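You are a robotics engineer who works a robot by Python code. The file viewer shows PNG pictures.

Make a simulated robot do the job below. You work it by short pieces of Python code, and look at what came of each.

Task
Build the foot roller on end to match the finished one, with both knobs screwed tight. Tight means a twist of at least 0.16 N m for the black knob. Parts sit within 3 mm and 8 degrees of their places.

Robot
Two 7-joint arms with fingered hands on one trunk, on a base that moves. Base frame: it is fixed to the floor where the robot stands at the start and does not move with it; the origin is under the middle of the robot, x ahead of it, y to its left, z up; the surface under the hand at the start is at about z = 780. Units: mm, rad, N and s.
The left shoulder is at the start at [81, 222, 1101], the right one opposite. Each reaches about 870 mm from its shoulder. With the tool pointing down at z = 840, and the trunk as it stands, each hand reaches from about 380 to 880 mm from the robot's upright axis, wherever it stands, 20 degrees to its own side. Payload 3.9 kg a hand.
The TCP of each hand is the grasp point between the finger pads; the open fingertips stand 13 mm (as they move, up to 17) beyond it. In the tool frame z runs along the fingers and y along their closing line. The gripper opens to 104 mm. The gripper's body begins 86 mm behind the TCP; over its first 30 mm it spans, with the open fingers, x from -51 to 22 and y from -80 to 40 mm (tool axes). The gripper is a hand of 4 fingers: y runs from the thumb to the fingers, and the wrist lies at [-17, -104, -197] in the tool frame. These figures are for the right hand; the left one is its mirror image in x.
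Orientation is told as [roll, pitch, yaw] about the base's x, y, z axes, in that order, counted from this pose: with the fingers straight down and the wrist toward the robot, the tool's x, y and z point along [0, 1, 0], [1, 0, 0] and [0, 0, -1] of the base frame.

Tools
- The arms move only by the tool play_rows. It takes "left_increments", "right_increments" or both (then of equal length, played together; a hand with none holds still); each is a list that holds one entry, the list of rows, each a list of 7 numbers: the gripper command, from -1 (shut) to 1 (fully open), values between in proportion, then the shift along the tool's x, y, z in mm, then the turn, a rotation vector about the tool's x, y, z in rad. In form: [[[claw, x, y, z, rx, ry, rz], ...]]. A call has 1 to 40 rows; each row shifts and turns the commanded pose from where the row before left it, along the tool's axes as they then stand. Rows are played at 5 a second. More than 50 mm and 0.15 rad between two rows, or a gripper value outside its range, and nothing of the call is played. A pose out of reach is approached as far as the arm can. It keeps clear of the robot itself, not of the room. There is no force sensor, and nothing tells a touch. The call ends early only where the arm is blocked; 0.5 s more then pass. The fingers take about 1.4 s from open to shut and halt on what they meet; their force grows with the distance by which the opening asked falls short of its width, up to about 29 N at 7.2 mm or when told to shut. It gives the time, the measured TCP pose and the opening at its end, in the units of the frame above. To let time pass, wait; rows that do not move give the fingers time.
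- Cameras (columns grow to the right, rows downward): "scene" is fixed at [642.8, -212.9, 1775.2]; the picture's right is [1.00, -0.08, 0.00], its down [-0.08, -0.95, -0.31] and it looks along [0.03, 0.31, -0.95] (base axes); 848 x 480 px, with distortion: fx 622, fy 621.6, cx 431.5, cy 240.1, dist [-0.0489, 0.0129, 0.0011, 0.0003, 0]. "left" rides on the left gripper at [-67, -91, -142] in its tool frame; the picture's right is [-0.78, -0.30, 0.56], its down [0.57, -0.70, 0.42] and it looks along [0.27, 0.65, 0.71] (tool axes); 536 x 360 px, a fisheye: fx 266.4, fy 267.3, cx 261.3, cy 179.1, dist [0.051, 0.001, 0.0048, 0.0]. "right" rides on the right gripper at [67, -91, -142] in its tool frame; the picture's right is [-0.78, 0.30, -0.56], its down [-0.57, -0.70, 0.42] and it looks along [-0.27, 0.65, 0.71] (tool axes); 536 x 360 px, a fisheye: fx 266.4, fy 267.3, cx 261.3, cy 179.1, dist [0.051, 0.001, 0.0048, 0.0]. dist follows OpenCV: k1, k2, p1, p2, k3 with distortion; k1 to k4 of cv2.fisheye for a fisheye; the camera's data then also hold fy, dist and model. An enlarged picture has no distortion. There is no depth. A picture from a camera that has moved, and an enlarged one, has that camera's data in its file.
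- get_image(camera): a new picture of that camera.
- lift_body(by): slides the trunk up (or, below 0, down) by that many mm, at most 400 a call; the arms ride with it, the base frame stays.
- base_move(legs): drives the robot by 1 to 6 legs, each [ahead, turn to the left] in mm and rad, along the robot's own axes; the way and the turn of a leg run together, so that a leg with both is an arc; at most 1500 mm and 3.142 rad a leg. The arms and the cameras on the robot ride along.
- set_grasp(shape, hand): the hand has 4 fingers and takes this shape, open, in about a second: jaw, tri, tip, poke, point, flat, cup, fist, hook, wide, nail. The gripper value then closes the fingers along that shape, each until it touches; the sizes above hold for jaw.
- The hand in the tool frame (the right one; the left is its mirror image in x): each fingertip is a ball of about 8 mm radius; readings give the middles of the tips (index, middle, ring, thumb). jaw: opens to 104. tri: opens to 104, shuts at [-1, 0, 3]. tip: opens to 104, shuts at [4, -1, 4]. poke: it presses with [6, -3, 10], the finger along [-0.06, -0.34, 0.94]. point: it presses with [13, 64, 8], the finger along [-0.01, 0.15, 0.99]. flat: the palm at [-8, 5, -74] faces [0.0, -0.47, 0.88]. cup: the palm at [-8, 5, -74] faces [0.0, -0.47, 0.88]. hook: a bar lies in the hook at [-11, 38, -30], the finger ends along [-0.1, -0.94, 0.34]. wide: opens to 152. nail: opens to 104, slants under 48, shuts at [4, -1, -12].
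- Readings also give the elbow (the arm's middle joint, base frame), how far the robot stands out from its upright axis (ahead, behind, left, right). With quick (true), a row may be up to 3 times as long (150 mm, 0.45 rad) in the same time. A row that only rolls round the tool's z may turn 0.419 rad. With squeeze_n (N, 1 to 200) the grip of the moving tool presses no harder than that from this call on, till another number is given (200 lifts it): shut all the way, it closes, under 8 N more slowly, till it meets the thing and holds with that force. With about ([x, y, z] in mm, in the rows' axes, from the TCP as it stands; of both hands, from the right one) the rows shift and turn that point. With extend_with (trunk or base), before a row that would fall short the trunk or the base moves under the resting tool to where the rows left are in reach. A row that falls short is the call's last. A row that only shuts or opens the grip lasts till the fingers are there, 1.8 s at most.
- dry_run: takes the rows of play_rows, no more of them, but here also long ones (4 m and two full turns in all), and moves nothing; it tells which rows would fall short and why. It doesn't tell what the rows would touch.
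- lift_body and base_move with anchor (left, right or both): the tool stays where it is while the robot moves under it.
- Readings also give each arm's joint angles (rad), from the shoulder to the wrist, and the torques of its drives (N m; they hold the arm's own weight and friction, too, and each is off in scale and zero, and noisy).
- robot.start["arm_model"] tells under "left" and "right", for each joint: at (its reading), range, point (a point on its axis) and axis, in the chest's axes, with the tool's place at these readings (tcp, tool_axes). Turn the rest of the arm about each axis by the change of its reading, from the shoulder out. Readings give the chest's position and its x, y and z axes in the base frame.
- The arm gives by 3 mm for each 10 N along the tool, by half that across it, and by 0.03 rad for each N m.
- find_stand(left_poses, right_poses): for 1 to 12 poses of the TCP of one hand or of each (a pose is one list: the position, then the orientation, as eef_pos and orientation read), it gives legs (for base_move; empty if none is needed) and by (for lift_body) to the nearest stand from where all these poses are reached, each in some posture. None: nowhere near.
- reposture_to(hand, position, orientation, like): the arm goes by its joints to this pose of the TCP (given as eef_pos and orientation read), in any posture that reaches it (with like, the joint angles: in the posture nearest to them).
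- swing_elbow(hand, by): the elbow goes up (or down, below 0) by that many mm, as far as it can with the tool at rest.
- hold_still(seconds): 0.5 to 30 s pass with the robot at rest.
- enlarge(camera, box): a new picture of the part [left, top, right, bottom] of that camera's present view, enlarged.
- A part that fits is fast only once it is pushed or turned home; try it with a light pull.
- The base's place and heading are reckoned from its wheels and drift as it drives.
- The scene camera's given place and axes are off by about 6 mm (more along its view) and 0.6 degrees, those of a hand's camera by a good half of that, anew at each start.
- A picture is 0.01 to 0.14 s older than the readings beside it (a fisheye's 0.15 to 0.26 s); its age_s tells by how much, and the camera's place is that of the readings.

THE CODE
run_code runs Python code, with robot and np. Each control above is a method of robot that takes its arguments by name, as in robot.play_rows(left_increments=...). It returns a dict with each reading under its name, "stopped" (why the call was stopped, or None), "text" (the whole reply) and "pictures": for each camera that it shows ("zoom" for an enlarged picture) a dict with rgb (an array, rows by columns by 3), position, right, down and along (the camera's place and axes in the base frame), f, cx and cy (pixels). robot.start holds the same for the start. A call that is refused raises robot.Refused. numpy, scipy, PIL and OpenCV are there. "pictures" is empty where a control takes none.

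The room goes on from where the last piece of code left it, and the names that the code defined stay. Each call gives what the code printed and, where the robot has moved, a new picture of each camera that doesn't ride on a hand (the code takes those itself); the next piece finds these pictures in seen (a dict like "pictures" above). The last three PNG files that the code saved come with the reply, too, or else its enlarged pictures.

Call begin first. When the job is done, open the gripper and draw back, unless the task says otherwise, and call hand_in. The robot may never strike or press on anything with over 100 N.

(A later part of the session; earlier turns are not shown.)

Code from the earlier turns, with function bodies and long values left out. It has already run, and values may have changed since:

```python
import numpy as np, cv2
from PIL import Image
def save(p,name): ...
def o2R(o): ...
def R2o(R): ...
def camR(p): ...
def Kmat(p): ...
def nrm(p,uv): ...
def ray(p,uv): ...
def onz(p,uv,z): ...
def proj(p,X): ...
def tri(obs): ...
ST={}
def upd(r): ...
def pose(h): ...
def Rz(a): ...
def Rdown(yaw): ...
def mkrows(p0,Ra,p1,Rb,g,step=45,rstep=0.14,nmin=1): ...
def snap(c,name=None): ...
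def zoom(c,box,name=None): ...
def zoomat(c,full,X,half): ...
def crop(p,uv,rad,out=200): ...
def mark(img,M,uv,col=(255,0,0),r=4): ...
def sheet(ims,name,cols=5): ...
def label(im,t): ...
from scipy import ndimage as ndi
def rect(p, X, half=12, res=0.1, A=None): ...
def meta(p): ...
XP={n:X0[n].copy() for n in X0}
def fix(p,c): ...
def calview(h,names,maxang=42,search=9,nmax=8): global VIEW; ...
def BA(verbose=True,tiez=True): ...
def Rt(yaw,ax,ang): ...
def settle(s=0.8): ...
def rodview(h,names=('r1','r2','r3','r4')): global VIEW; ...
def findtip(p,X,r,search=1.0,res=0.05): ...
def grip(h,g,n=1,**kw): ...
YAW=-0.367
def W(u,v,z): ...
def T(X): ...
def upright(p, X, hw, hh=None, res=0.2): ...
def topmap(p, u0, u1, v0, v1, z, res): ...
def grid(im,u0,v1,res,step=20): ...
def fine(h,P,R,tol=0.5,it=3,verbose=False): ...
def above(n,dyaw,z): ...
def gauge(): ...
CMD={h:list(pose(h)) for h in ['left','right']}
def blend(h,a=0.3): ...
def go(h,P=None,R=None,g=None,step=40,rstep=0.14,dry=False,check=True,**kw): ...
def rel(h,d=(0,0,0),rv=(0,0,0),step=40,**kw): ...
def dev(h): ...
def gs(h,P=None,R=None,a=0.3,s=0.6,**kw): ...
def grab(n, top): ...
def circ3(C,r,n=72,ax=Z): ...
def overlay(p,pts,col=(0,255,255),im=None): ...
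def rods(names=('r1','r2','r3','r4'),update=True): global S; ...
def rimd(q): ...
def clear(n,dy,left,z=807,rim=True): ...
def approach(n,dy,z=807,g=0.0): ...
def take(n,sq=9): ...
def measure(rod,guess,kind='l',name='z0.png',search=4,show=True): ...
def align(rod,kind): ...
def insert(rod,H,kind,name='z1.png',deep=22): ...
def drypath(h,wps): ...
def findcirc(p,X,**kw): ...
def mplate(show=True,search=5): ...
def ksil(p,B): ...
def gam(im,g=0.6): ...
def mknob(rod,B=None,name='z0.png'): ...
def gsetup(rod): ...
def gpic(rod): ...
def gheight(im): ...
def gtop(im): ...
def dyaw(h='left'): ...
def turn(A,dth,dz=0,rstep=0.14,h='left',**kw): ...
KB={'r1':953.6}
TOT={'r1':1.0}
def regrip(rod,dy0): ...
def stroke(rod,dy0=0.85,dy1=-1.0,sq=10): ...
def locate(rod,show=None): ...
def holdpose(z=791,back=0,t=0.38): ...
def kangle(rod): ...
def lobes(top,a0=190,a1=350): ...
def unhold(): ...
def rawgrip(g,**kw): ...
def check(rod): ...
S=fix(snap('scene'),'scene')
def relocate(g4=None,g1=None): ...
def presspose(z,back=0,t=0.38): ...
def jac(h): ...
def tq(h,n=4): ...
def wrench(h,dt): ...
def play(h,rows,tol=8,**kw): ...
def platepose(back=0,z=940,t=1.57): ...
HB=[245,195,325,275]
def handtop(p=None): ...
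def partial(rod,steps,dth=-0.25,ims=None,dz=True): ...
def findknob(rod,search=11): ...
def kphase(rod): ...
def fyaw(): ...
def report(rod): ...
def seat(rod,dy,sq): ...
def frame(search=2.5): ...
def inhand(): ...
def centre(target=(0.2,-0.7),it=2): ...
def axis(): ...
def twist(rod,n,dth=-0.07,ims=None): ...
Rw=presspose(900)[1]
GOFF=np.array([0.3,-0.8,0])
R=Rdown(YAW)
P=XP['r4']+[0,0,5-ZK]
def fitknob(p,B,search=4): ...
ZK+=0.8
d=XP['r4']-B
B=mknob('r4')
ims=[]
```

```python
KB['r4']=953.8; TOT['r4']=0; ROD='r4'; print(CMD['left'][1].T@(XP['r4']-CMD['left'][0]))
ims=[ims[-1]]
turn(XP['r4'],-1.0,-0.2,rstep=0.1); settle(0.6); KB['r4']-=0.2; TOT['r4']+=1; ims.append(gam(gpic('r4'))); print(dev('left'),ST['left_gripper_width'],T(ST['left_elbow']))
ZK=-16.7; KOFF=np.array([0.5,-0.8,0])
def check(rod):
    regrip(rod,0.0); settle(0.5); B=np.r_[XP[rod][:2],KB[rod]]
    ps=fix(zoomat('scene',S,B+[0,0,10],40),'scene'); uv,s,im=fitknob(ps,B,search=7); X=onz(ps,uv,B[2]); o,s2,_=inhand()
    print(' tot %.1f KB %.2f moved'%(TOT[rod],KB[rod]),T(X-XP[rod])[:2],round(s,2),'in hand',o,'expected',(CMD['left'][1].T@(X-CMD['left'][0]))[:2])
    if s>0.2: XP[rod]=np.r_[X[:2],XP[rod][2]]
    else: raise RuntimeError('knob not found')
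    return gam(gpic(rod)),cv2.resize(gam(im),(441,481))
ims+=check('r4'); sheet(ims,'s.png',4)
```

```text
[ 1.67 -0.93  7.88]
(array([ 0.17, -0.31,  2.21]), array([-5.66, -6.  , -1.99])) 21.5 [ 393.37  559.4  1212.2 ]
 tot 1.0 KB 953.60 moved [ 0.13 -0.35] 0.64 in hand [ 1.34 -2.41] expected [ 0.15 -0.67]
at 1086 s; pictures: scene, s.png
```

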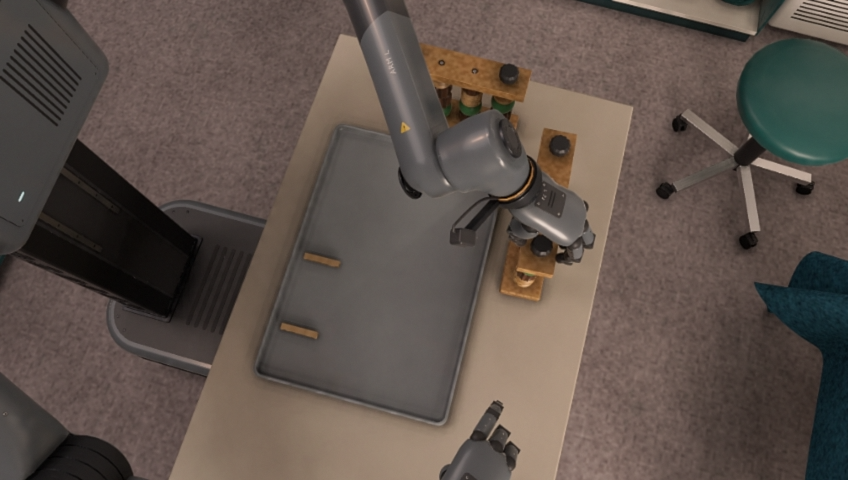

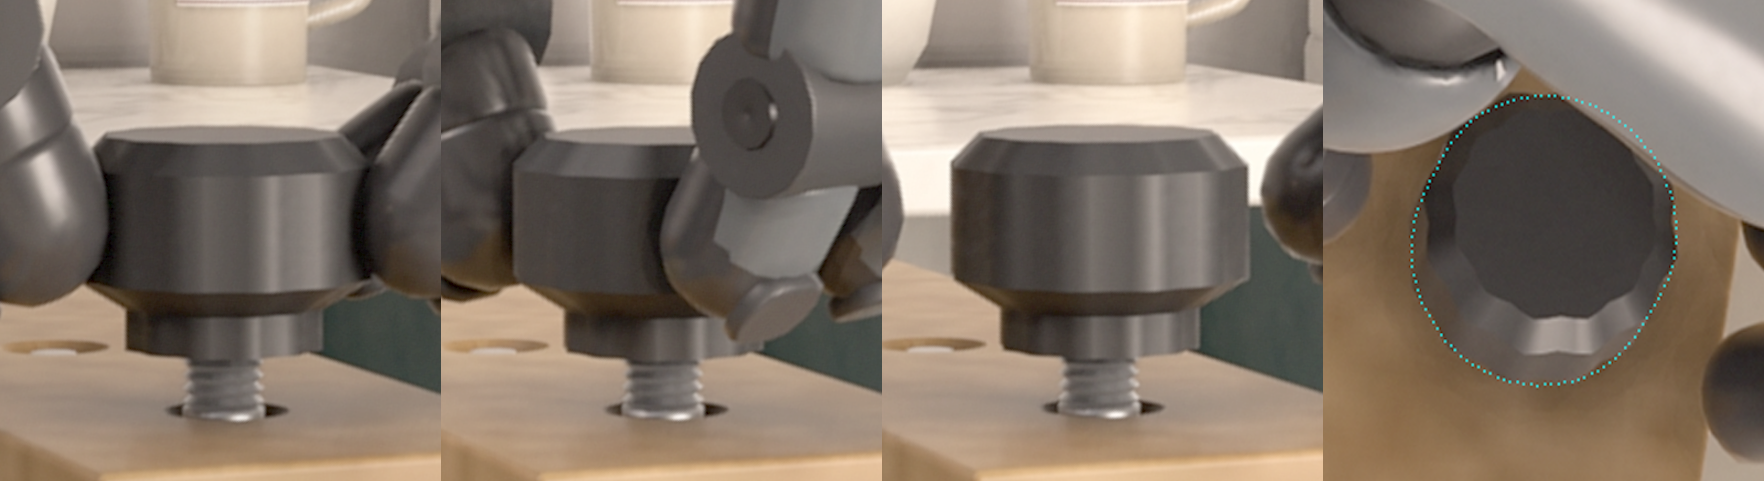

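```python
ims=[]
for k in range(4):
    w,e0=stroke('r4',sq=7); print(w,*dev('left'),ST['left_gripper_width'],ST['left_joint torques'][4:]); ims.append(check('r4')[0])
sheet(ims,'s.png',4); print(T(XP['r4']))
```

```text
22.5 [-0.58 -0.9   0.57] [-4.2  -2.71  6.  ] 22.7 [-0.36, 1.3, 0.02]
 tot 2.9 KB 953.23 moved [ 0.28 -0.31] 0.69 in hand [ 0.51 -3.52] expected [ 0.19 -0.52]
25.1 [-1.37 -1.76  0.64] [-1.14 -1.93  6.  ] 23.2 [-0.18, 0.48, 0.09]
 tot 4.7 KB 952.86 moved [-0.3  -1.35] 0.6 in hand [-1.3   0.27] expected [-0.85 -1.1 ]
21.2 [-1.64 -2.56  1.1 ] [2.82 3.01 6.  ] 21.8 [-0.85, 0.76, -0.04]
 tot 6.6 KB 952.50 moved [-0.43 -2.51] 0.69 in hand [-2.32 -1.28] expected [-2.01 -1.23]
23.3 [-1.3  -0.93  2.17] [1.68 1.09 7.  ] 21.3 [-0.58, 0.81, -0.01]
 tot 8.4 KB 952.13 moved [-0.78 -1.05] 0.56 in hand [-0.92 -0.99] expected [-0.55 -1.58]
[759.94 316.44 960.51]
at 1143 s; pictures: scene, s.png
```

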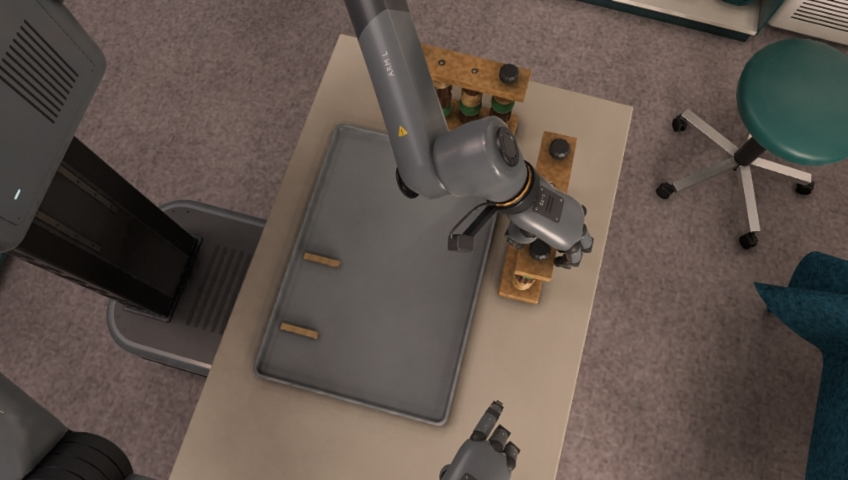

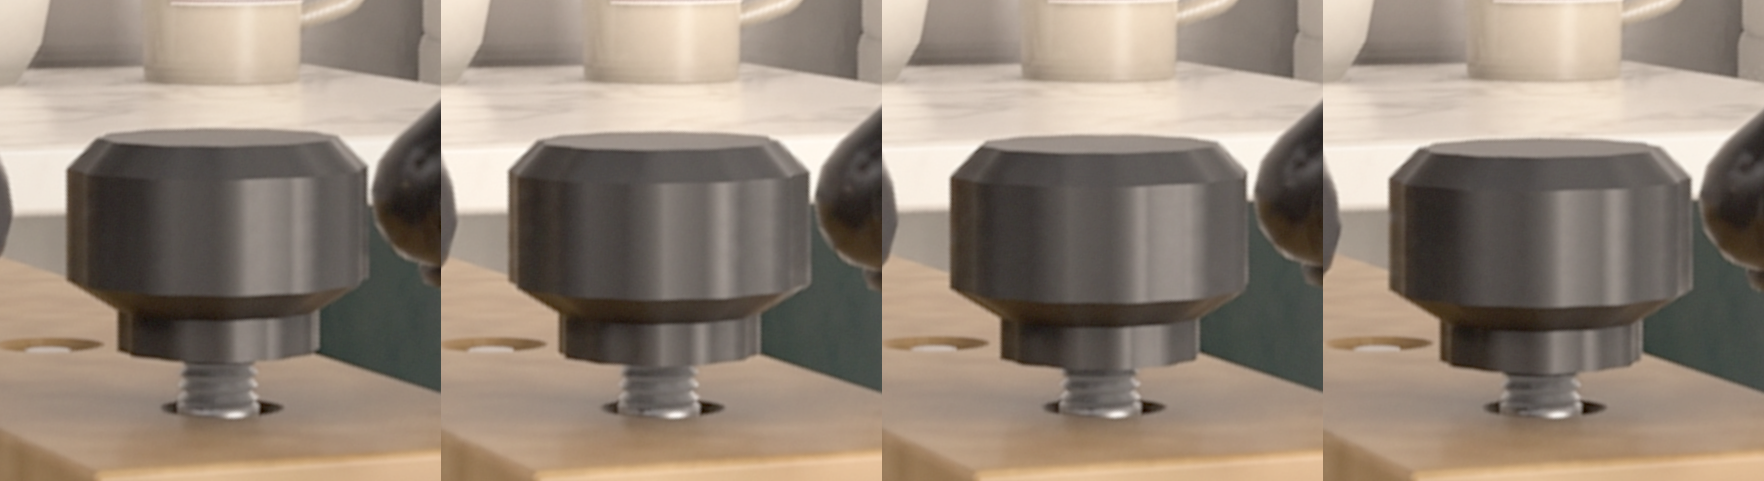

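```python
ims=[]
for k in range(4):
    w,e0=stroke('r4',sq=7); print(w,*dev('left'),ST['left_gripper_width'],ST['left_joint torques'][4:]); ims.append(check('r4')[0])
sheet(ims,'s.png',4); print(T(XP['r4']))
```

```text
22.8 [-0.58 -0.01  1.14] [-0.84 -0.54  7.  ] 23.9 [-0.1, 0.8, 0.09]
 tot 10.2 KB 951.76 moved [ 1.26 -1.67] 0.66 in hand [1.47 2.86] expected [-1.17  0.46]
24.6 [-0.17 -1.02  1.11] [-4.44 -0.5   8.  ] 23.9 [-0.09, 0.87, 0.09]
 tot 12.1 KB 951.39 moved [ 0.16 -1.56] 0.57 in hand [ 2.16 -0.98] expected [-1.06 -0.64]
24.9 [-1.65  0.35  0.68] [-0.6  -2.76  4.  ] 24.4 [-0.09, 0.6, 0.11]
 tot 13.9 KB 951.02 moved [ 0.51 -0.93] 0.58 in hand [0.5  0.34] expected [-0.43 -0.29]
23.1 [-0.8  -0.87  1.34] [ 0. -0. 12.] 21.4 [-0.49, 1.05, -0.01]
 tot 15.8 KB 950.66 moved [-0.3 -0.3] 0.53 in hand [ 0.09 -0.2 ] expected [ 0.2 -1.1]
[761.57 311.98 960.51]
at 1199 s; pictures: scene, s.png
```

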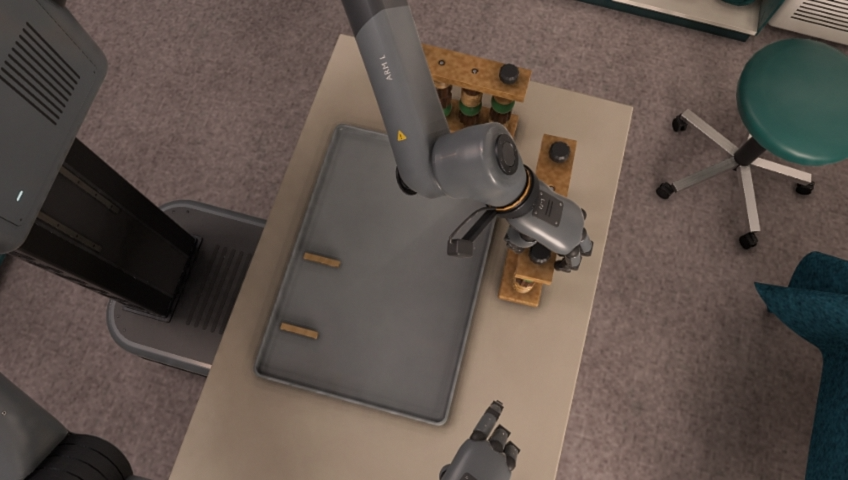

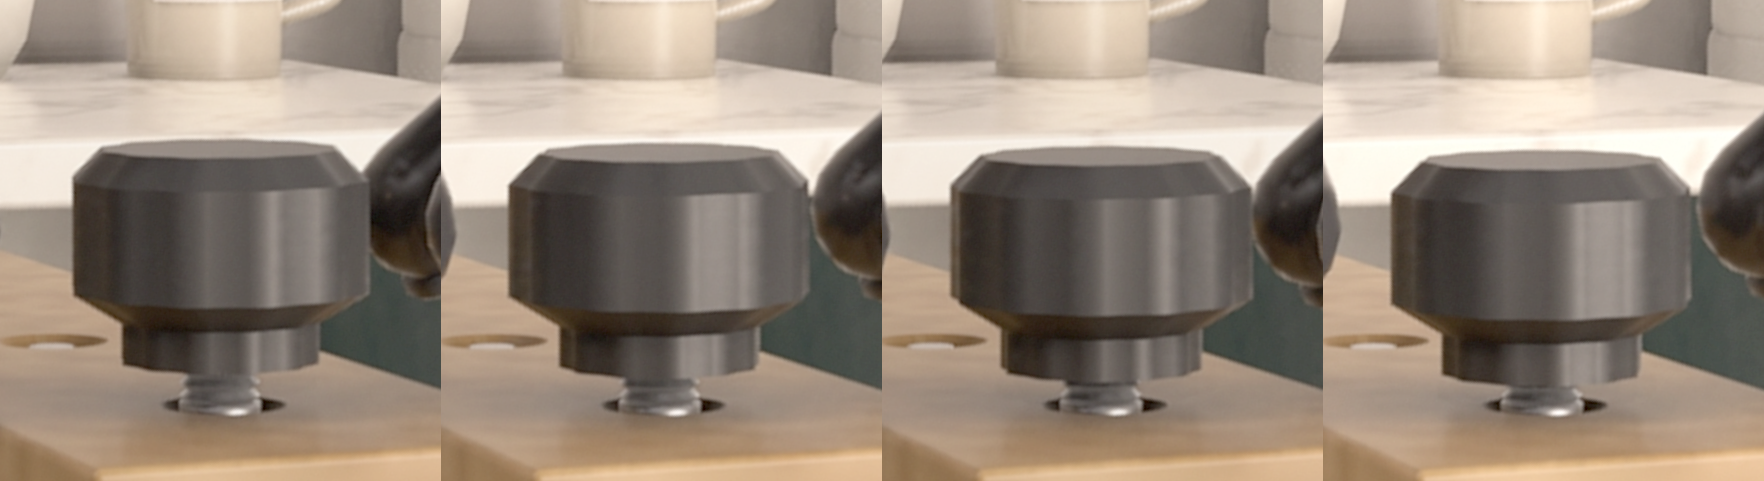

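```python
ims=[]
for k in range(4):
    w,e0=stroke('r4',sq=7); print(w,*dev('left'),ST['left_gripper_width'],ST['left_joint torques'][4:]); ims.append(check('r4')[0])
    if ST['left_gripper_width']<15: break
sheet(ims,'s.png',4); print(T(XP['r4']))
```

```text
21.0 [-0.34 -0.72  1.11] [-4.15  0.88  9.  ] 20.0 [-0.35, 0.63, 0.04]
 tot 17.6 KB 950.29 moved [-0.26 -0.12] 0.53 in hand [-0.83 -2.4 ] expected [ 0.38 -1.06]
20.2 [-1.03 -0.64  1.48] [ 1.63 -2.52 10.  ] 18.7 [-0.38, 0.92, 0.04]
 tot 19.5 KB 949.92 moved [-0.18 -0.1 ] 0.49 in hand [1.11 1.82] expected [ 0.4  -0.98]
22.4 [-0.04 -0.13  1.65] [-1.13 -1.93  9.  ] 20.0 [-0.74, 0.8, -0.11]
 tot 21.4 KB 949.55 moved [-1.72 -2.28] 0.59 in hand [-1.25 -2.01] expected [-1.78 -2.52]
24.7 [ 0.46  0.29 -0.18] [-3.85  2.27  9.  ] 24.8 [-0.09, 0.49, 0.08]
 tot 23.2 KB 949.18 moved [ 0.09 -0.19] 0.53 in hand [ 1.04 -0.63] expected [ 0.31 -0.71]
[759.5  309.29 960.51]
at 1255 s; pictures: scene, s.png
```

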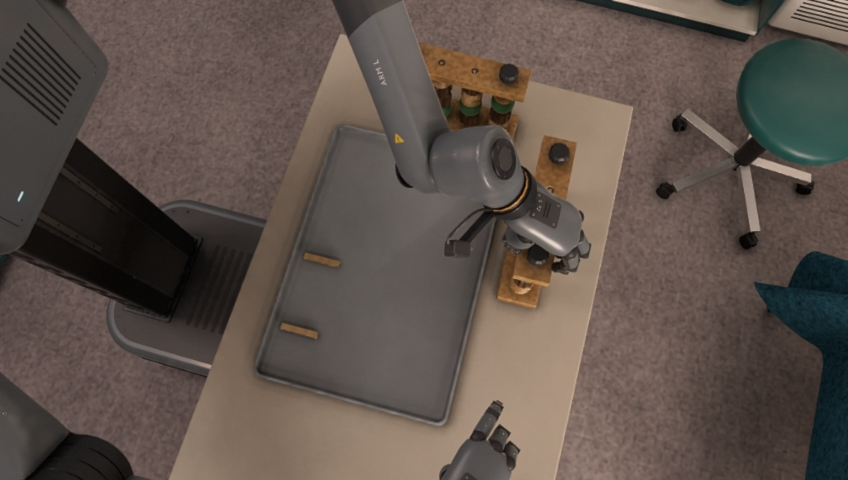

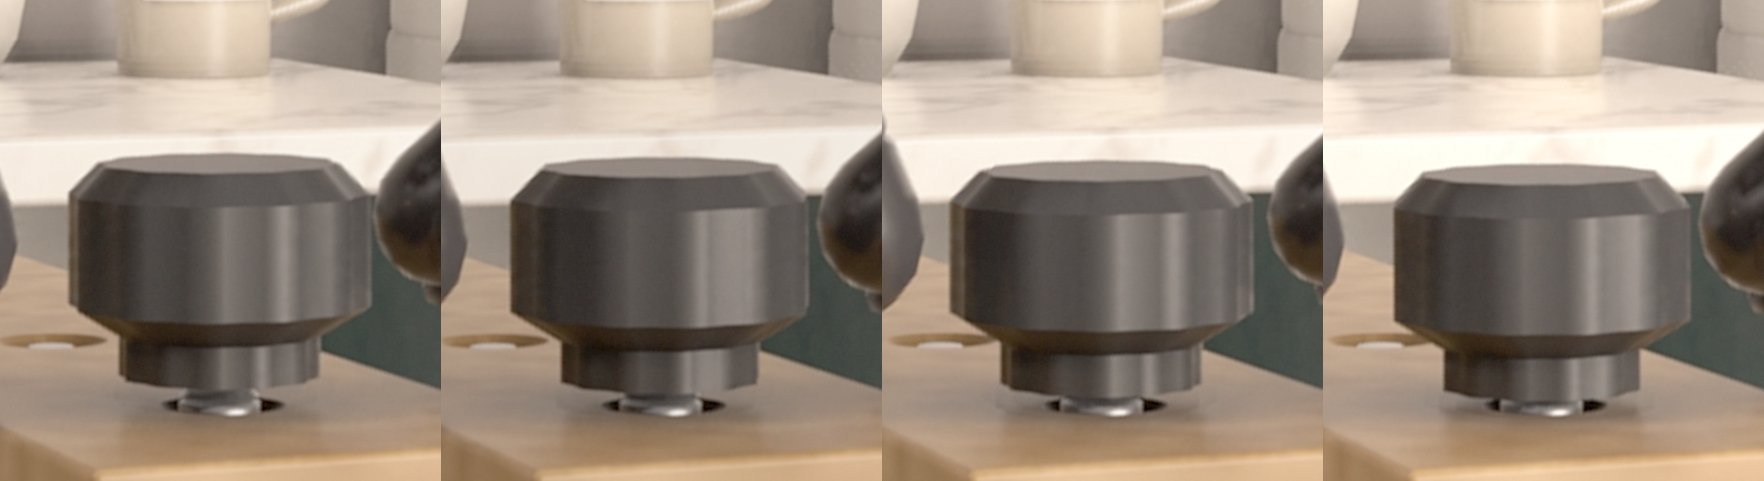

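```python
w,e0=stroke('r4',sq=7); print(w,*dev('left'),ST['left_gripper_width']); g0=check('r4')[0]
def r1pos():
    B=np.r_[XP['r1'][:2],948.7]; ps=fix(zoomat('scene',S,B+[0,0,10],40),'scene'); uv,s,im=fitknob(ps,B,search=9); X=onz(ps,uv,B[2])
    if s>0.3: XP['r1']=np.r_[X[:2],XP['r1'][2]]
    return T(X)[:2],round(s,2)
XP['r1']=W(752,465,960.5); print(r1pos())
regrip('r4',0.85); grip('left',-1,squeeze_n=7); settle(0.5)
def handtop():
    p=fix(zoom('left',HB),'left'); Rc=camR(p); Mt=np.array([[-0.78,-0.30,0.56],[0.57,-0.70,0.42],[0.27,0.65,0.71]]).T
    Uu,_,Vt=np.linalg.svd(Mt); Mt=Uu@Vt; q=dict(p); q['position']=np.array([-67,-91,-142.]); q['right'],q['down'],q['along']=Mt.T; q=fix(q,'left')
    im,_=rect(q,np.array([0.5,-1.0,-5.0]),19,0.1,A=np.array([[0,1,0],[-1,0,0.]]).T); im=gam(im); cv2.drawMarker(im,(190,190),(255,0,0),0,10); return im
ims=[handtop()]
for i in range(3):
    turn(XP['r4'],-0.3,-0.06,rstep=0.1); settle(0.6); KB['r4']-=0.06; TOT['r4']+=0.3; ims.append(handtop()); print(round(TOT['r4'],2),*dev('left'),ST['left_gripper_width'])
sheet(ims,'s.png'); Image.fromarray(g0).save('z0.png')
```

```text
23.5 [-0.27 -0.63  1.08] [-0.84 -0.55 13.  ] 22.2
 tot 25.1 KB 948.82 moved [-0.74 -0.87] 0.51 in hand [ 0.14 -4.05] expected [-0.37 -1.54]
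(array([754.26, 464.25]), np.float64(0.95))
25.35 [-0.26 -1.8   0.34] [ 1.38 -0.33  4.  ] 21.2
25.65 [-0.61 -1.88  0.3 ] [-3.61 -1.98 14.  ] 21.2
25.95 [-0.7  -1.07  1.76] [ 0.92 -2.04 16.  ] 21.9
at 1279 s; pictures: scene, s.png, z0.png
```

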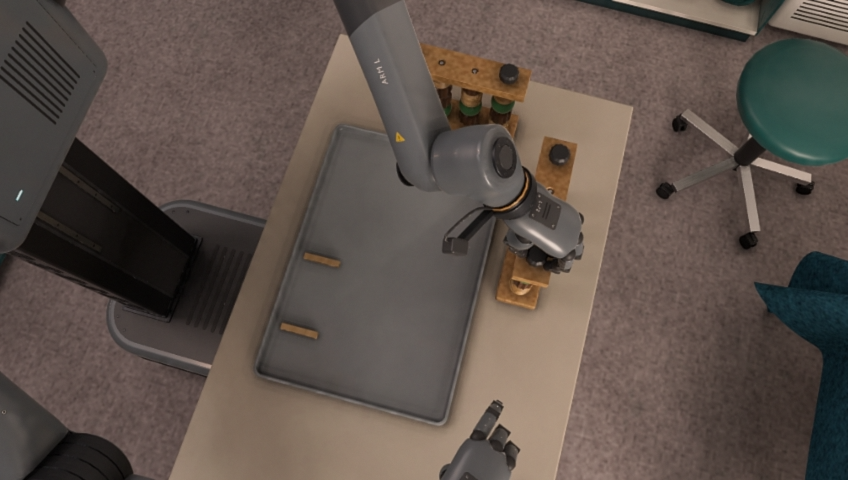

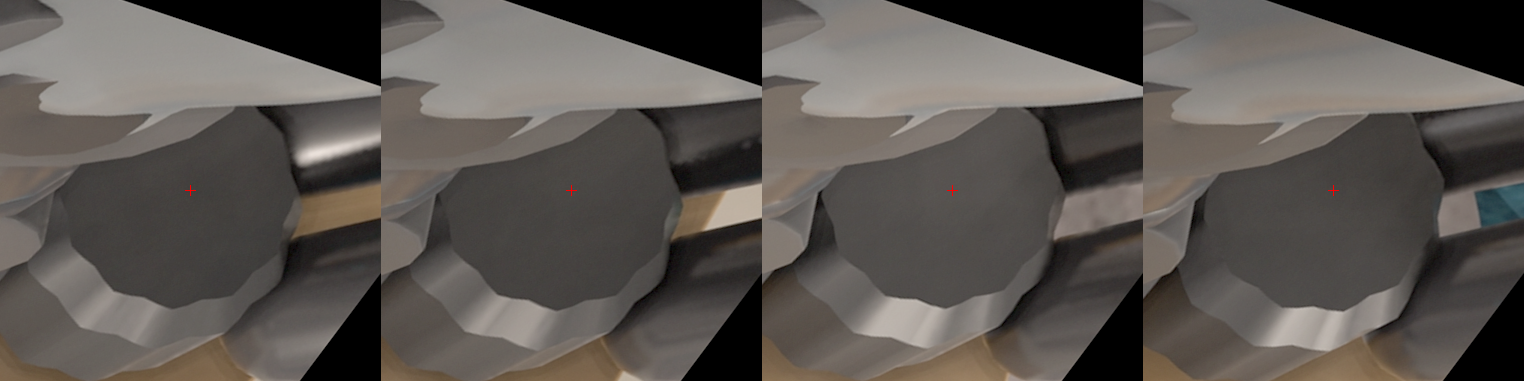

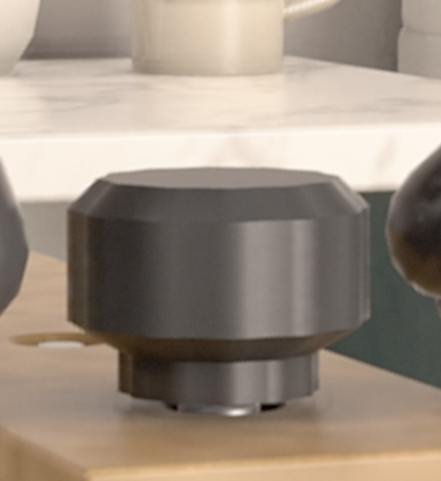

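```python
ims=[ims[-1]]
for i in range(2):
    turn(XP['r4'],-0.15,-0.02,rstep=0.075); settle(0.6); TOT['r4']+=0.15; ims.append(handtop()); print(round(TOT['r4'],2),*dev('left'),ST['left_gripper_width'],r1pos())
sheet(ims,'s.png')
grip('left',-0.1); rel('left',[0,0,45],step=15); turn(XP['r4'],-dyaw()); rel('left',W(-10,55,10)); settle(0.6); blend('left',0.4)
KB['r4']=948.7
def report(rod):
    ph,amp,res,s,im=kphase(rod)
    if rod=='r4': r1pos()
    print('%s at'%rod,T(XP[rod])[:2],'phase %.1f amp %.2f res %.2f fit %.2f frame yaw %.2f  rel %.1f'%(ph,amp,res,s,fyaw(),(ph-fyaw())%30)); return im
im=report('r4'); Image.fromarray(np.hstack([gam(gpic('r4'))[:400],im[:400]])).save('z0.png')
```

```text
26.1 [-0.72 -1.22  1.88] [ 2.75 -1.56 11.  ] 21.9 (array([757.87, 461.54]), np.float64(0.95))
26.25 [-0.25 -0.98  2.2 ] [ 0.27 -2.22 13.  ] 21.3 (array([759.19, 460.24]), np.float64(0.92))
r4 at [758.18 304.37] phase 16.4 amp 0.36 res 0.04 fit 0.93 frame yaw -0.37  rel 16.7
at 1287 s; pictures: scene, s.png, z0.png
```

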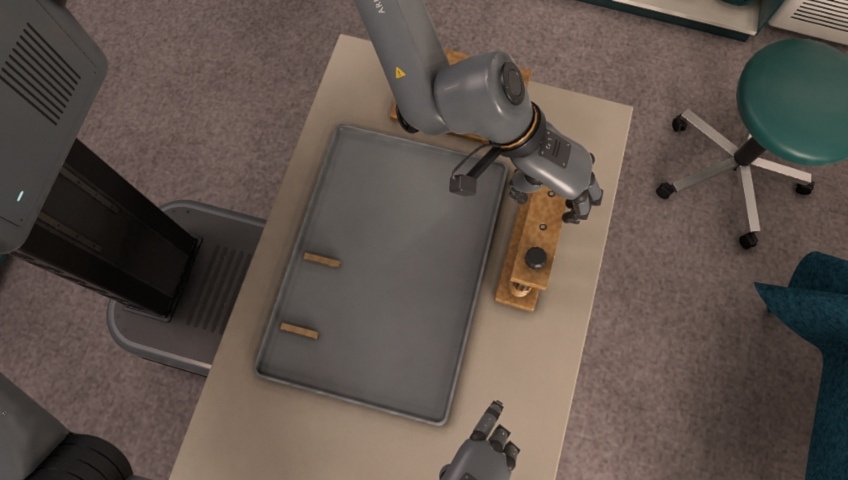

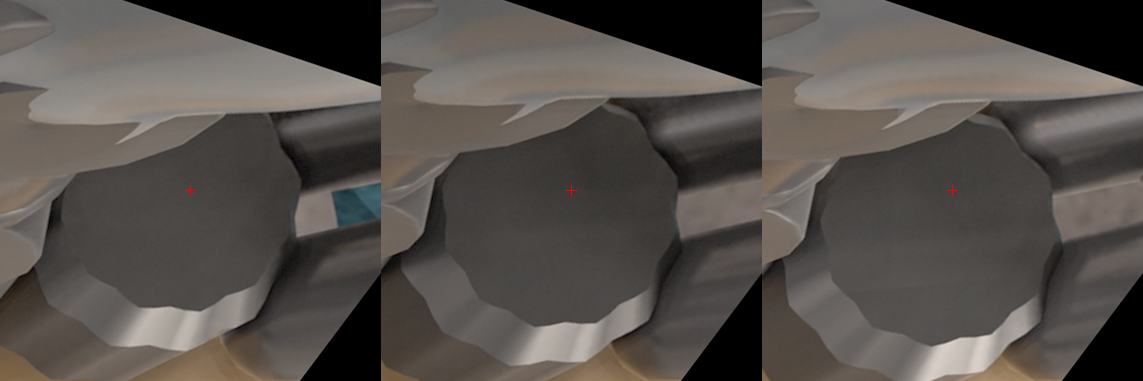

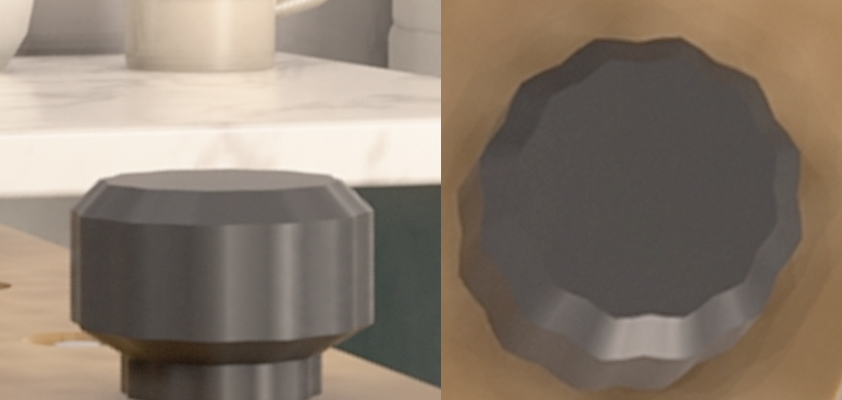

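```python
go('right',W(720,130,930),Rw,step=25)
P,R=platepose(90,939); gs('right',P,R,step=25,a=0.4,rstep=0.12,g=0.45); P,R=platepose(35,939); gs('right',P,R,step=15,a=0.4)
P,R=platepose(12,939); gs('right',P,R,step=8,a=0.3); P,R=platepose(-3,939); gs('right',P,R,step=4,a=0.2); print(dev('right'))
grip('right',-1,squeeze_n=12); settle(0.6); print('R',dev('right')[0],ST['right_gripper_width'],ST['right_fingertips']); im=report('r4')
KOFF=np.array([0.6,-0.9,0]); R=Rdown(YAW+0.15)
P=np.r_[XP['r4'][:2],KB['r4']-ZK+45]; gs('left',P,R,g=-0.25)
for dz in (22,9,0):
    P=np.r_[XP['r4'][:2],KB['r4']-ZK+dz]; gs('left',P-R@KOFF,R,a=0.3,s=0.5,step=10); print(dev('left'))
FH=snap('right'); save(zoomat('right',FH,XP['r4']-[0,0,8],50),'z0.png'); sheet([handtop()],'s.png')
```

```text
(array([ 1.05, -0.27,  0.45]), array([ 0.8 ,  0.79, -2.05]))
R [ 1.37 -0.25  0.65] 40.8 [[9.0, 25.6, 3.8], [-10.7, -3.4, -52.5], [-30.0, -7.3, -61.4], [-1.7, -30.5, 3.4]]
r4 at [758.24 304.47] phase 16.4 amp 0.36 res 0.05 fit 0.92 frame yaw -0.35  rel 16.7
(array([ 0.24, -0.69, -0.35]), array([-2.29,  1.07,  0.7 ]))
(array([0.79, 0.2 , 0.98]), array([ 1.49, -0.48,  0.7 ]))
(array([-0.06, -0.13,  0.21]), array([ 1.49, -0.48,  0.7 ]))
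at 1305 s; pictures: scene, z0.png, s.png
```

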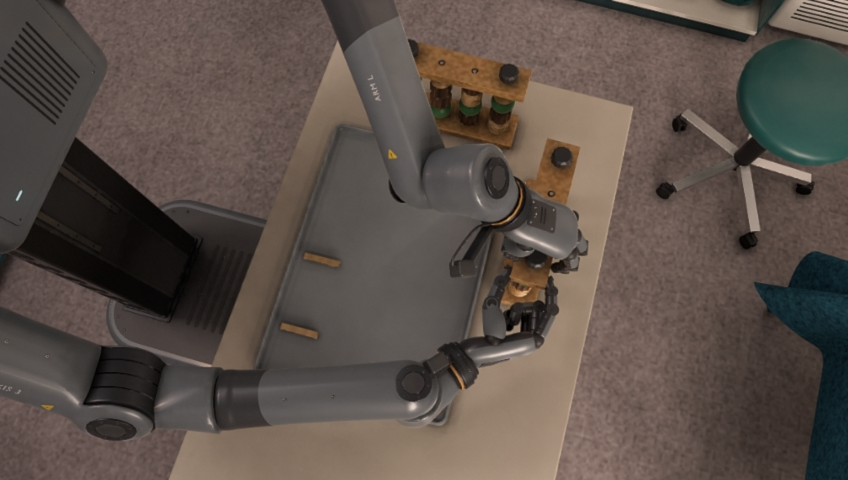

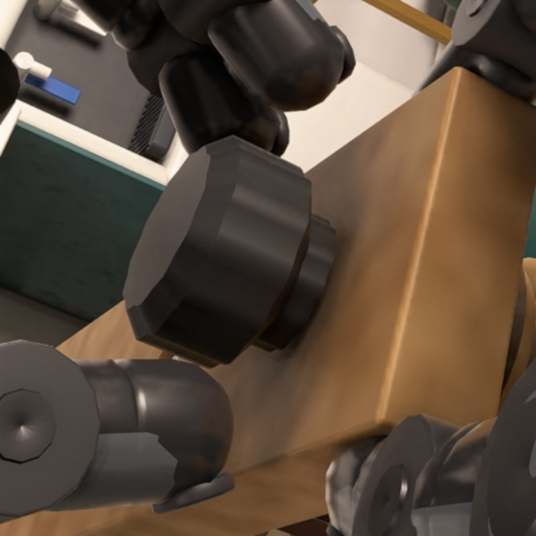

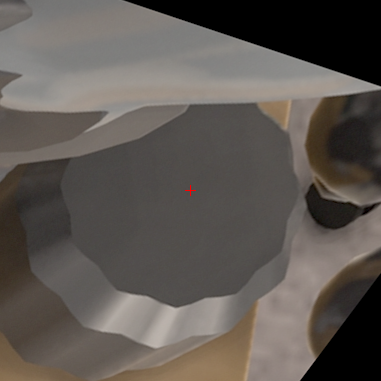

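```python
tl0=tq('left',4)
rawgrip(-1,squeeze_n=15); settle(0.6); print('shut',*dev('left'),ST['left_gripper_width'],ST['left_fingertips'],r1pos())
ims=[handtop()]
def twist(n,dth=-0.07,ims=None):
    for i in range(n):
        turn(axis(),dth,0,rstep=0.035); t=tq('left',3); im=handtop(); label(im,'%.2f'%dyaw()); ims.append(im); o=inhand()[0]
        print('%.2f'%dyaw(),*dev('left'),ST['left_gripper_width'],'in hand',o,'w',wrench('left',t-tl0),'j7 %.2f'%(t-tl0)[6],r1pos()[0],'R',ST['right_gripper_width'])
        if abs(dev('left')[0]).max()>4 or ST['left_gripper_width']<16.5: print('halt'); break
    return ims
if dev('left')[0][2]>3: rawgrip(-0.2)
else: twist(3,ims=ims)
sheet(ims,'s.png')
```

```text
shut [-0.02 -0.22 -0.19] [ 1.49 -0.48 -1.3 ] 23.3 [[-8.5, 16.9, 4.4], [10.9, 16.8, 4.3], [30.2, -6.5, -59.3], [-0.2, -22.1, 3.1]] (array([759.06, 460.25]), np.float64(0.94))
0.08 [0.3  0.16 0.01] [ 2.45 -0.5   5.7 ] 21.9 in hand [-0.28 -1.66] w [ 1.74 -0.43  1.45 -0.    0.11 -0.05] j7 0.01 [759.13 460.14] R 36.8
0.01 [-0.15  0.04  0.11] [ 0.43 -1.69 10.7 ] 21.2 in hand [-1.45 -2.14] w [ 1.75 -1.46  0.76  0.1   0.44 -0.17] j7 -0.12 [759.08 460.17] R 36.5
-0.06 [ 0.82  0.14 -0.59] [ 6.41 -0.04 12.7 ] 20.8 in hand [-0.32 -2.87] w [ 3.48 -0.83  1.67  0.06  0.53 -0.24] j7 -0.13 [759.46 460.14] R 36.5
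at 1317 s; pictures: scene, s.png
```

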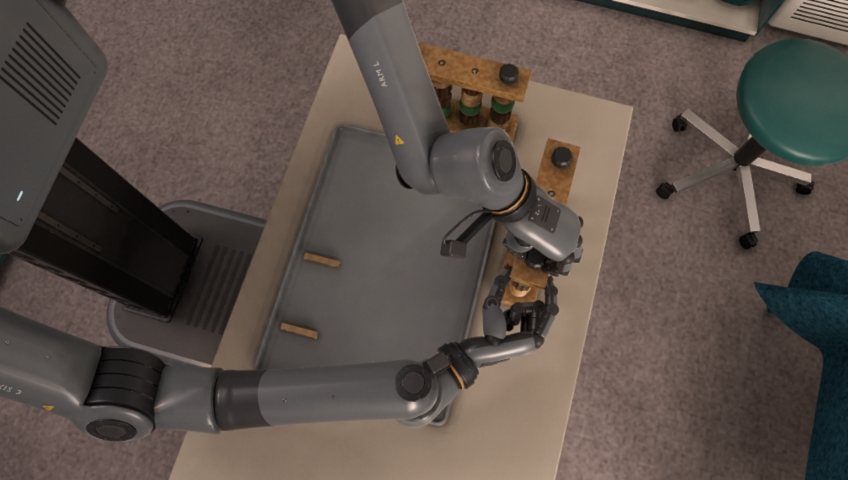

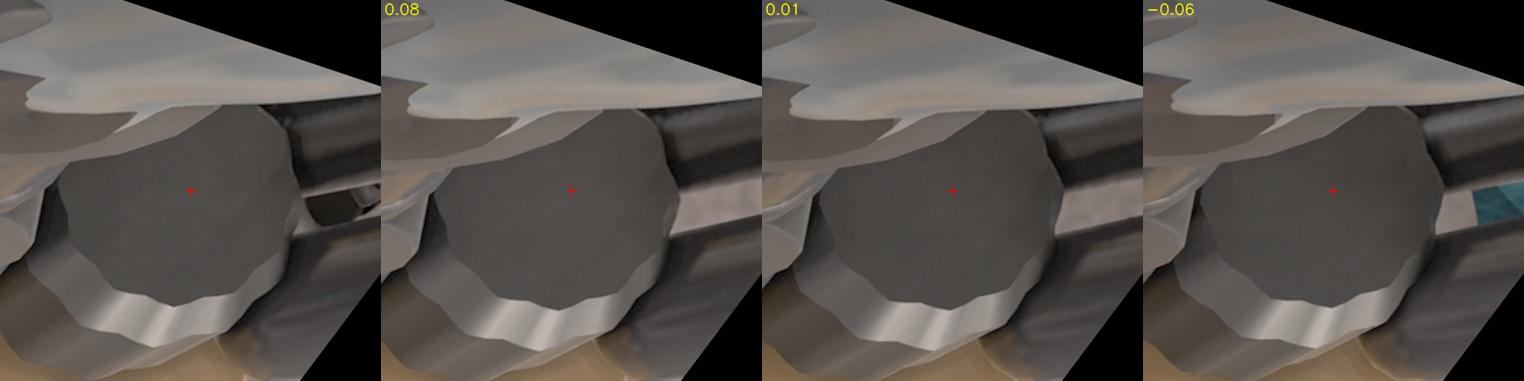

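```python
ims=twist(3,ims=[ims[-1]]); sheet(ims,'s.png')
```

```text
-0.13 [ 0.97  0.14 -0.69] [8.5  0.24 8.7 ] 21.5 in hand [-0.35 -3.33] w [ 4.18 -1.03  2.15  0.14  0.77 -0.33] j7 -0.20 [759.71 460.26] R 36.5
-0.20 [ 0.97  0.28 -0.69] [ 4.18 -1.54  9.7 ] 21.5 in hand [-0.06 -1.31] w [ 2.37 -0.4   3.07 -0.13  0.54 -0.49] j7 -0.19 [759.99 460.3 ] R 36.5
-0.27 [ 0.84  0.48 -0.69] [2.66 0.63 9.7 ] 21.6 in hand [-1.21 -2.02] w [ 3.32 -1.04  3.08 -0.1   0.85 -0.57] j7 -0.19 [759.96 460.25] R 36.5
at 1324 s; pictures: scene, s.png
```

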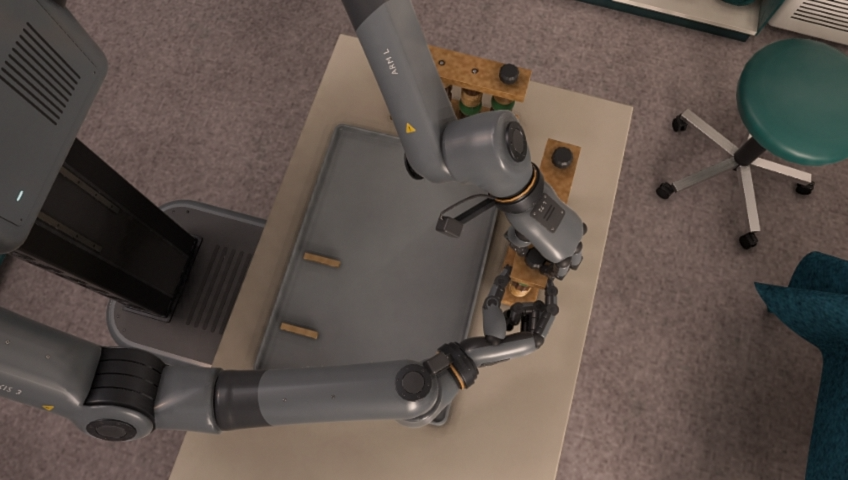

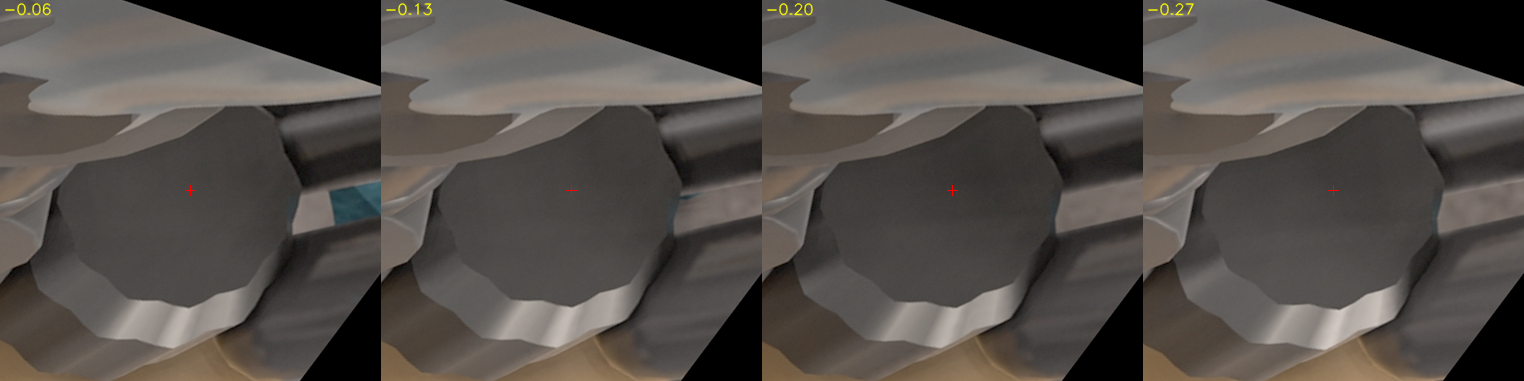

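```python
ims=twist(4,ims=[ims[-1]]); sheet(ims,'s.png')
```

```text
-0.34 [ 0.61  0.64 -0.09] [ 2.03 -1.46  0.7 ] 19.3 in hand [-1.49 -1.17] w [ 2.21 -1.31  2.27 -0.38  0.78 -0.53] j7 0.02 [760.72 459.97] R 36.5
-0.41 [ 0.65  0.15 -0.59] [ 3.76 -2.4  -0.3 ] 16.5 in hand [-2.89 -1.25] w [ 3.26 -3.95  0.51 -0.21  0.84 -0.48] j7 0.08 [760.87 459.15] R 37.1
-0.48 [ 0.93  0.39 -0.59] [ 4.45 -5.33  6.71] 15.3 in hand [-2.87 -2.31] w [ 0.74 -4.91 -0.37 -0.31  0.29 -0.35] j7 0.14 [760.78 458.99] R 36.5
halt
at 1331 s; pictures: scene, s.png
```

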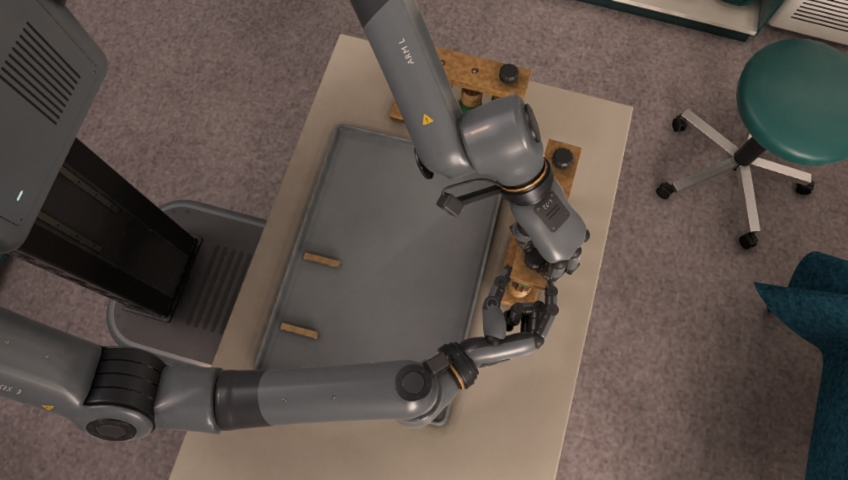

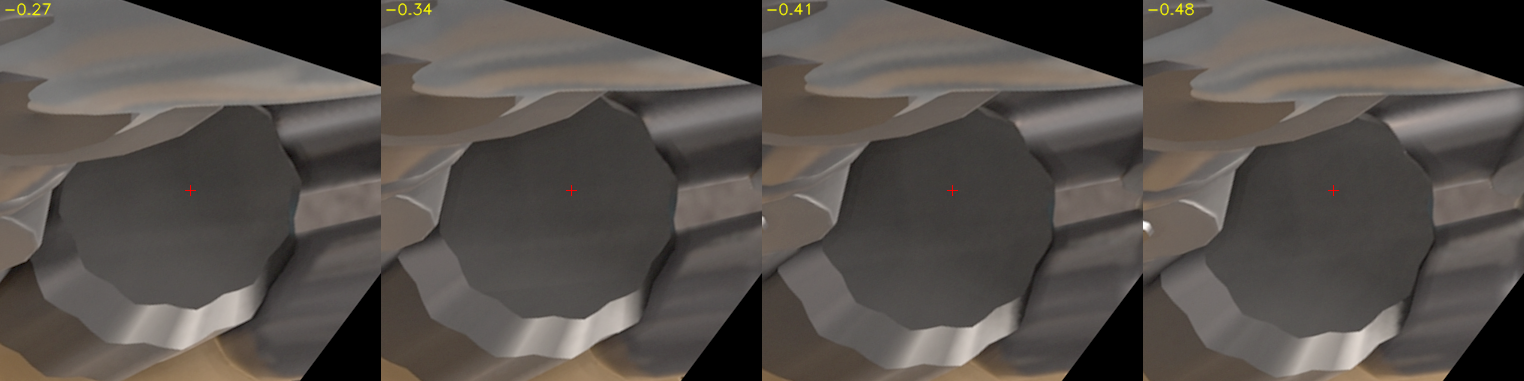

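```python
grip('left',-0.2)
rel('left',[0,0,45],step=12)
turn(XP['r4'],-dyaw())
rel('left',W(-10,55,10))
settle(); blend('left',0.4)
print(report('r4'))
```

```text
r4 at [757.72 303.54] phase 4.2 amp 0.35 res 0.05 fit 0.91 frame yaw -1.13  rel 5.4
[[[158 125  91]
  [158 125  90]
  [159 126  91]
  ...
  [173 138  98]
  [173 138  98]
  [174 138  99]]

 [[158 125  90]
  [158 125  90]
  [159 126  91]
  ...
  [172 137  98]
  [172 137  98]
  [173 137  98]]

 [[158 125  90]
  [158 125  90]
  [158 125  91]
  ...
  [172 136  98]
  [172 136  98]
  [172 136  98]]

 ...

 [[156 123  88]
  [156 123  88]
  [157 124  90]
  ...
  [169 153 135]
  [168 152 135]
  [168 152 135]]

 [[156 123  88]
  [156 123  88]
  [156 124  88]
  ...
  [169 153 135]
  [168 153 135]
  [168 153 135]]

 [[156 124  88]
  [156 124  88]
  [156 123  87]
  ...
  [169 153 135]
  [168 153 135]
  [168 153 135]]]
at 1337 s; pictures: scene, 2426_zoom.png, 2427_zoom.png
```

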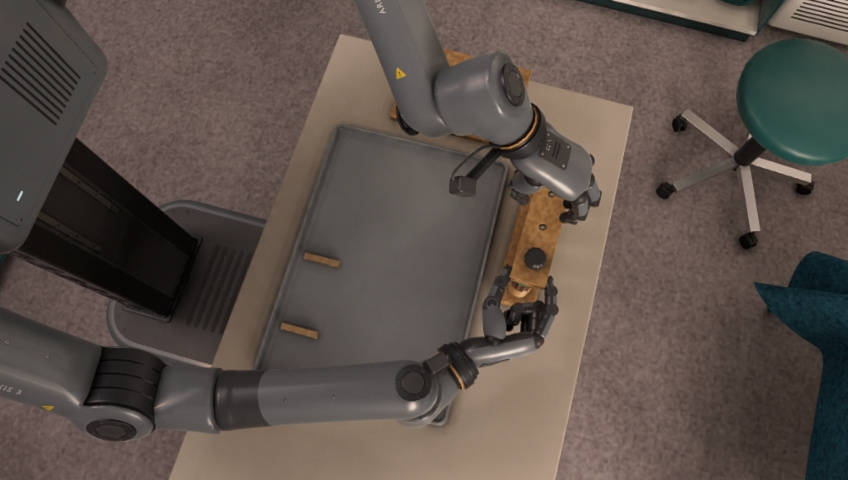

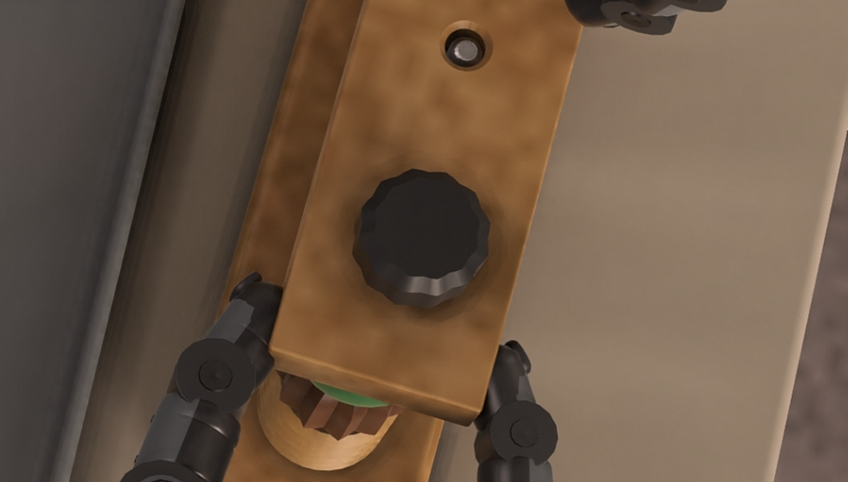

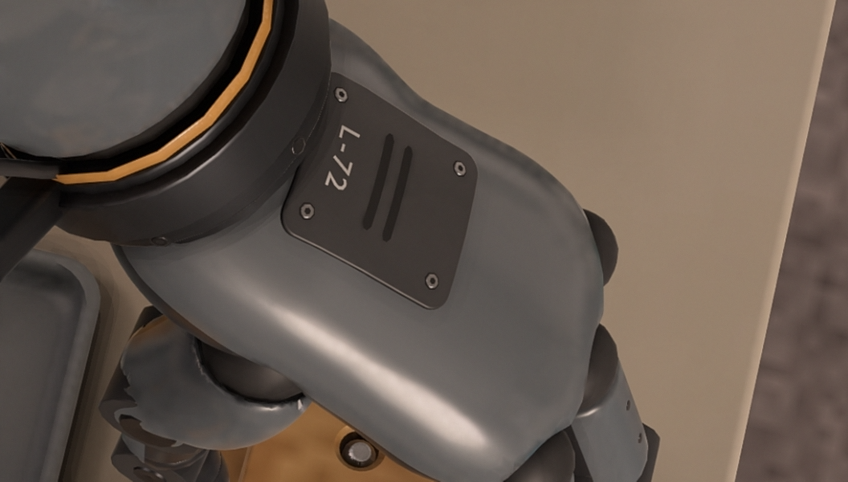

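```python
import inspect
print(XP,KB,KOFF,ZK)
print(T(CMD['left'][0]) if isinstance(CMD['left'],(list,tuple)) else CMD['left'])
```

```text
{'g1': array([567.64, 283.89, 817.37]), 'g2': array([644.63, 171.74, 817.37]), 'g3': array([749.95, 169.23, 817.37]), 'g4': array([587.12,  85.59, 817.37]), 'd1': array([616.42, 264.73, 817.6 ]), 'd2': array([700.09, 231.39, 817.6 ]), 'd3': array([697.92, 102.21, 817.58]), 'd4': array([618.22,  -0.14, 817.61]), 'd5': array([563.04, -89.26, 817.62]), 'd6': array([417.67, -75.09, 817.59]), 'l1': array([515.23, 170.78, 817.53]), 'l2': array([575.4 , 157.21, 817.53]), 'l3': array([648.04,  51.92, 817.5 ]), 'l4': array([549.63,  -6.71, 817.54]), 'l5': array([451.17,  -0.26, 817.53]), 'l6': array([511.91, -64.35, 817.54]), 'h1': array([706.37,   8.07, 799.42]), 'h2': array([689.06, -40.95, 799.55]), 'h3': array([671.84, -90.06, 799.4 ]), 'h4': array([ 654.46, -139.16,  799.46]), 'r1': array([874.81, 155.44, 960.5 ]), 'r2': array([866.71,  97.74, 946.72]), 'r3': array([848.04,  49.21, 946.75]), 'r4': array([816.18,  11.44, 960.51]), 'k1': array([522.66, 102.01, 806.3 ]), 'k2': array([660.1 , 105.47, 806.3 ])} {'r1': 948.6, 'r4': 948.7} [ 0.6 -0.9  0. ] -16.7
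[ 749.26  358.93 1020.37]
at 1337 s; pictures: none, as the robot has not moved
```

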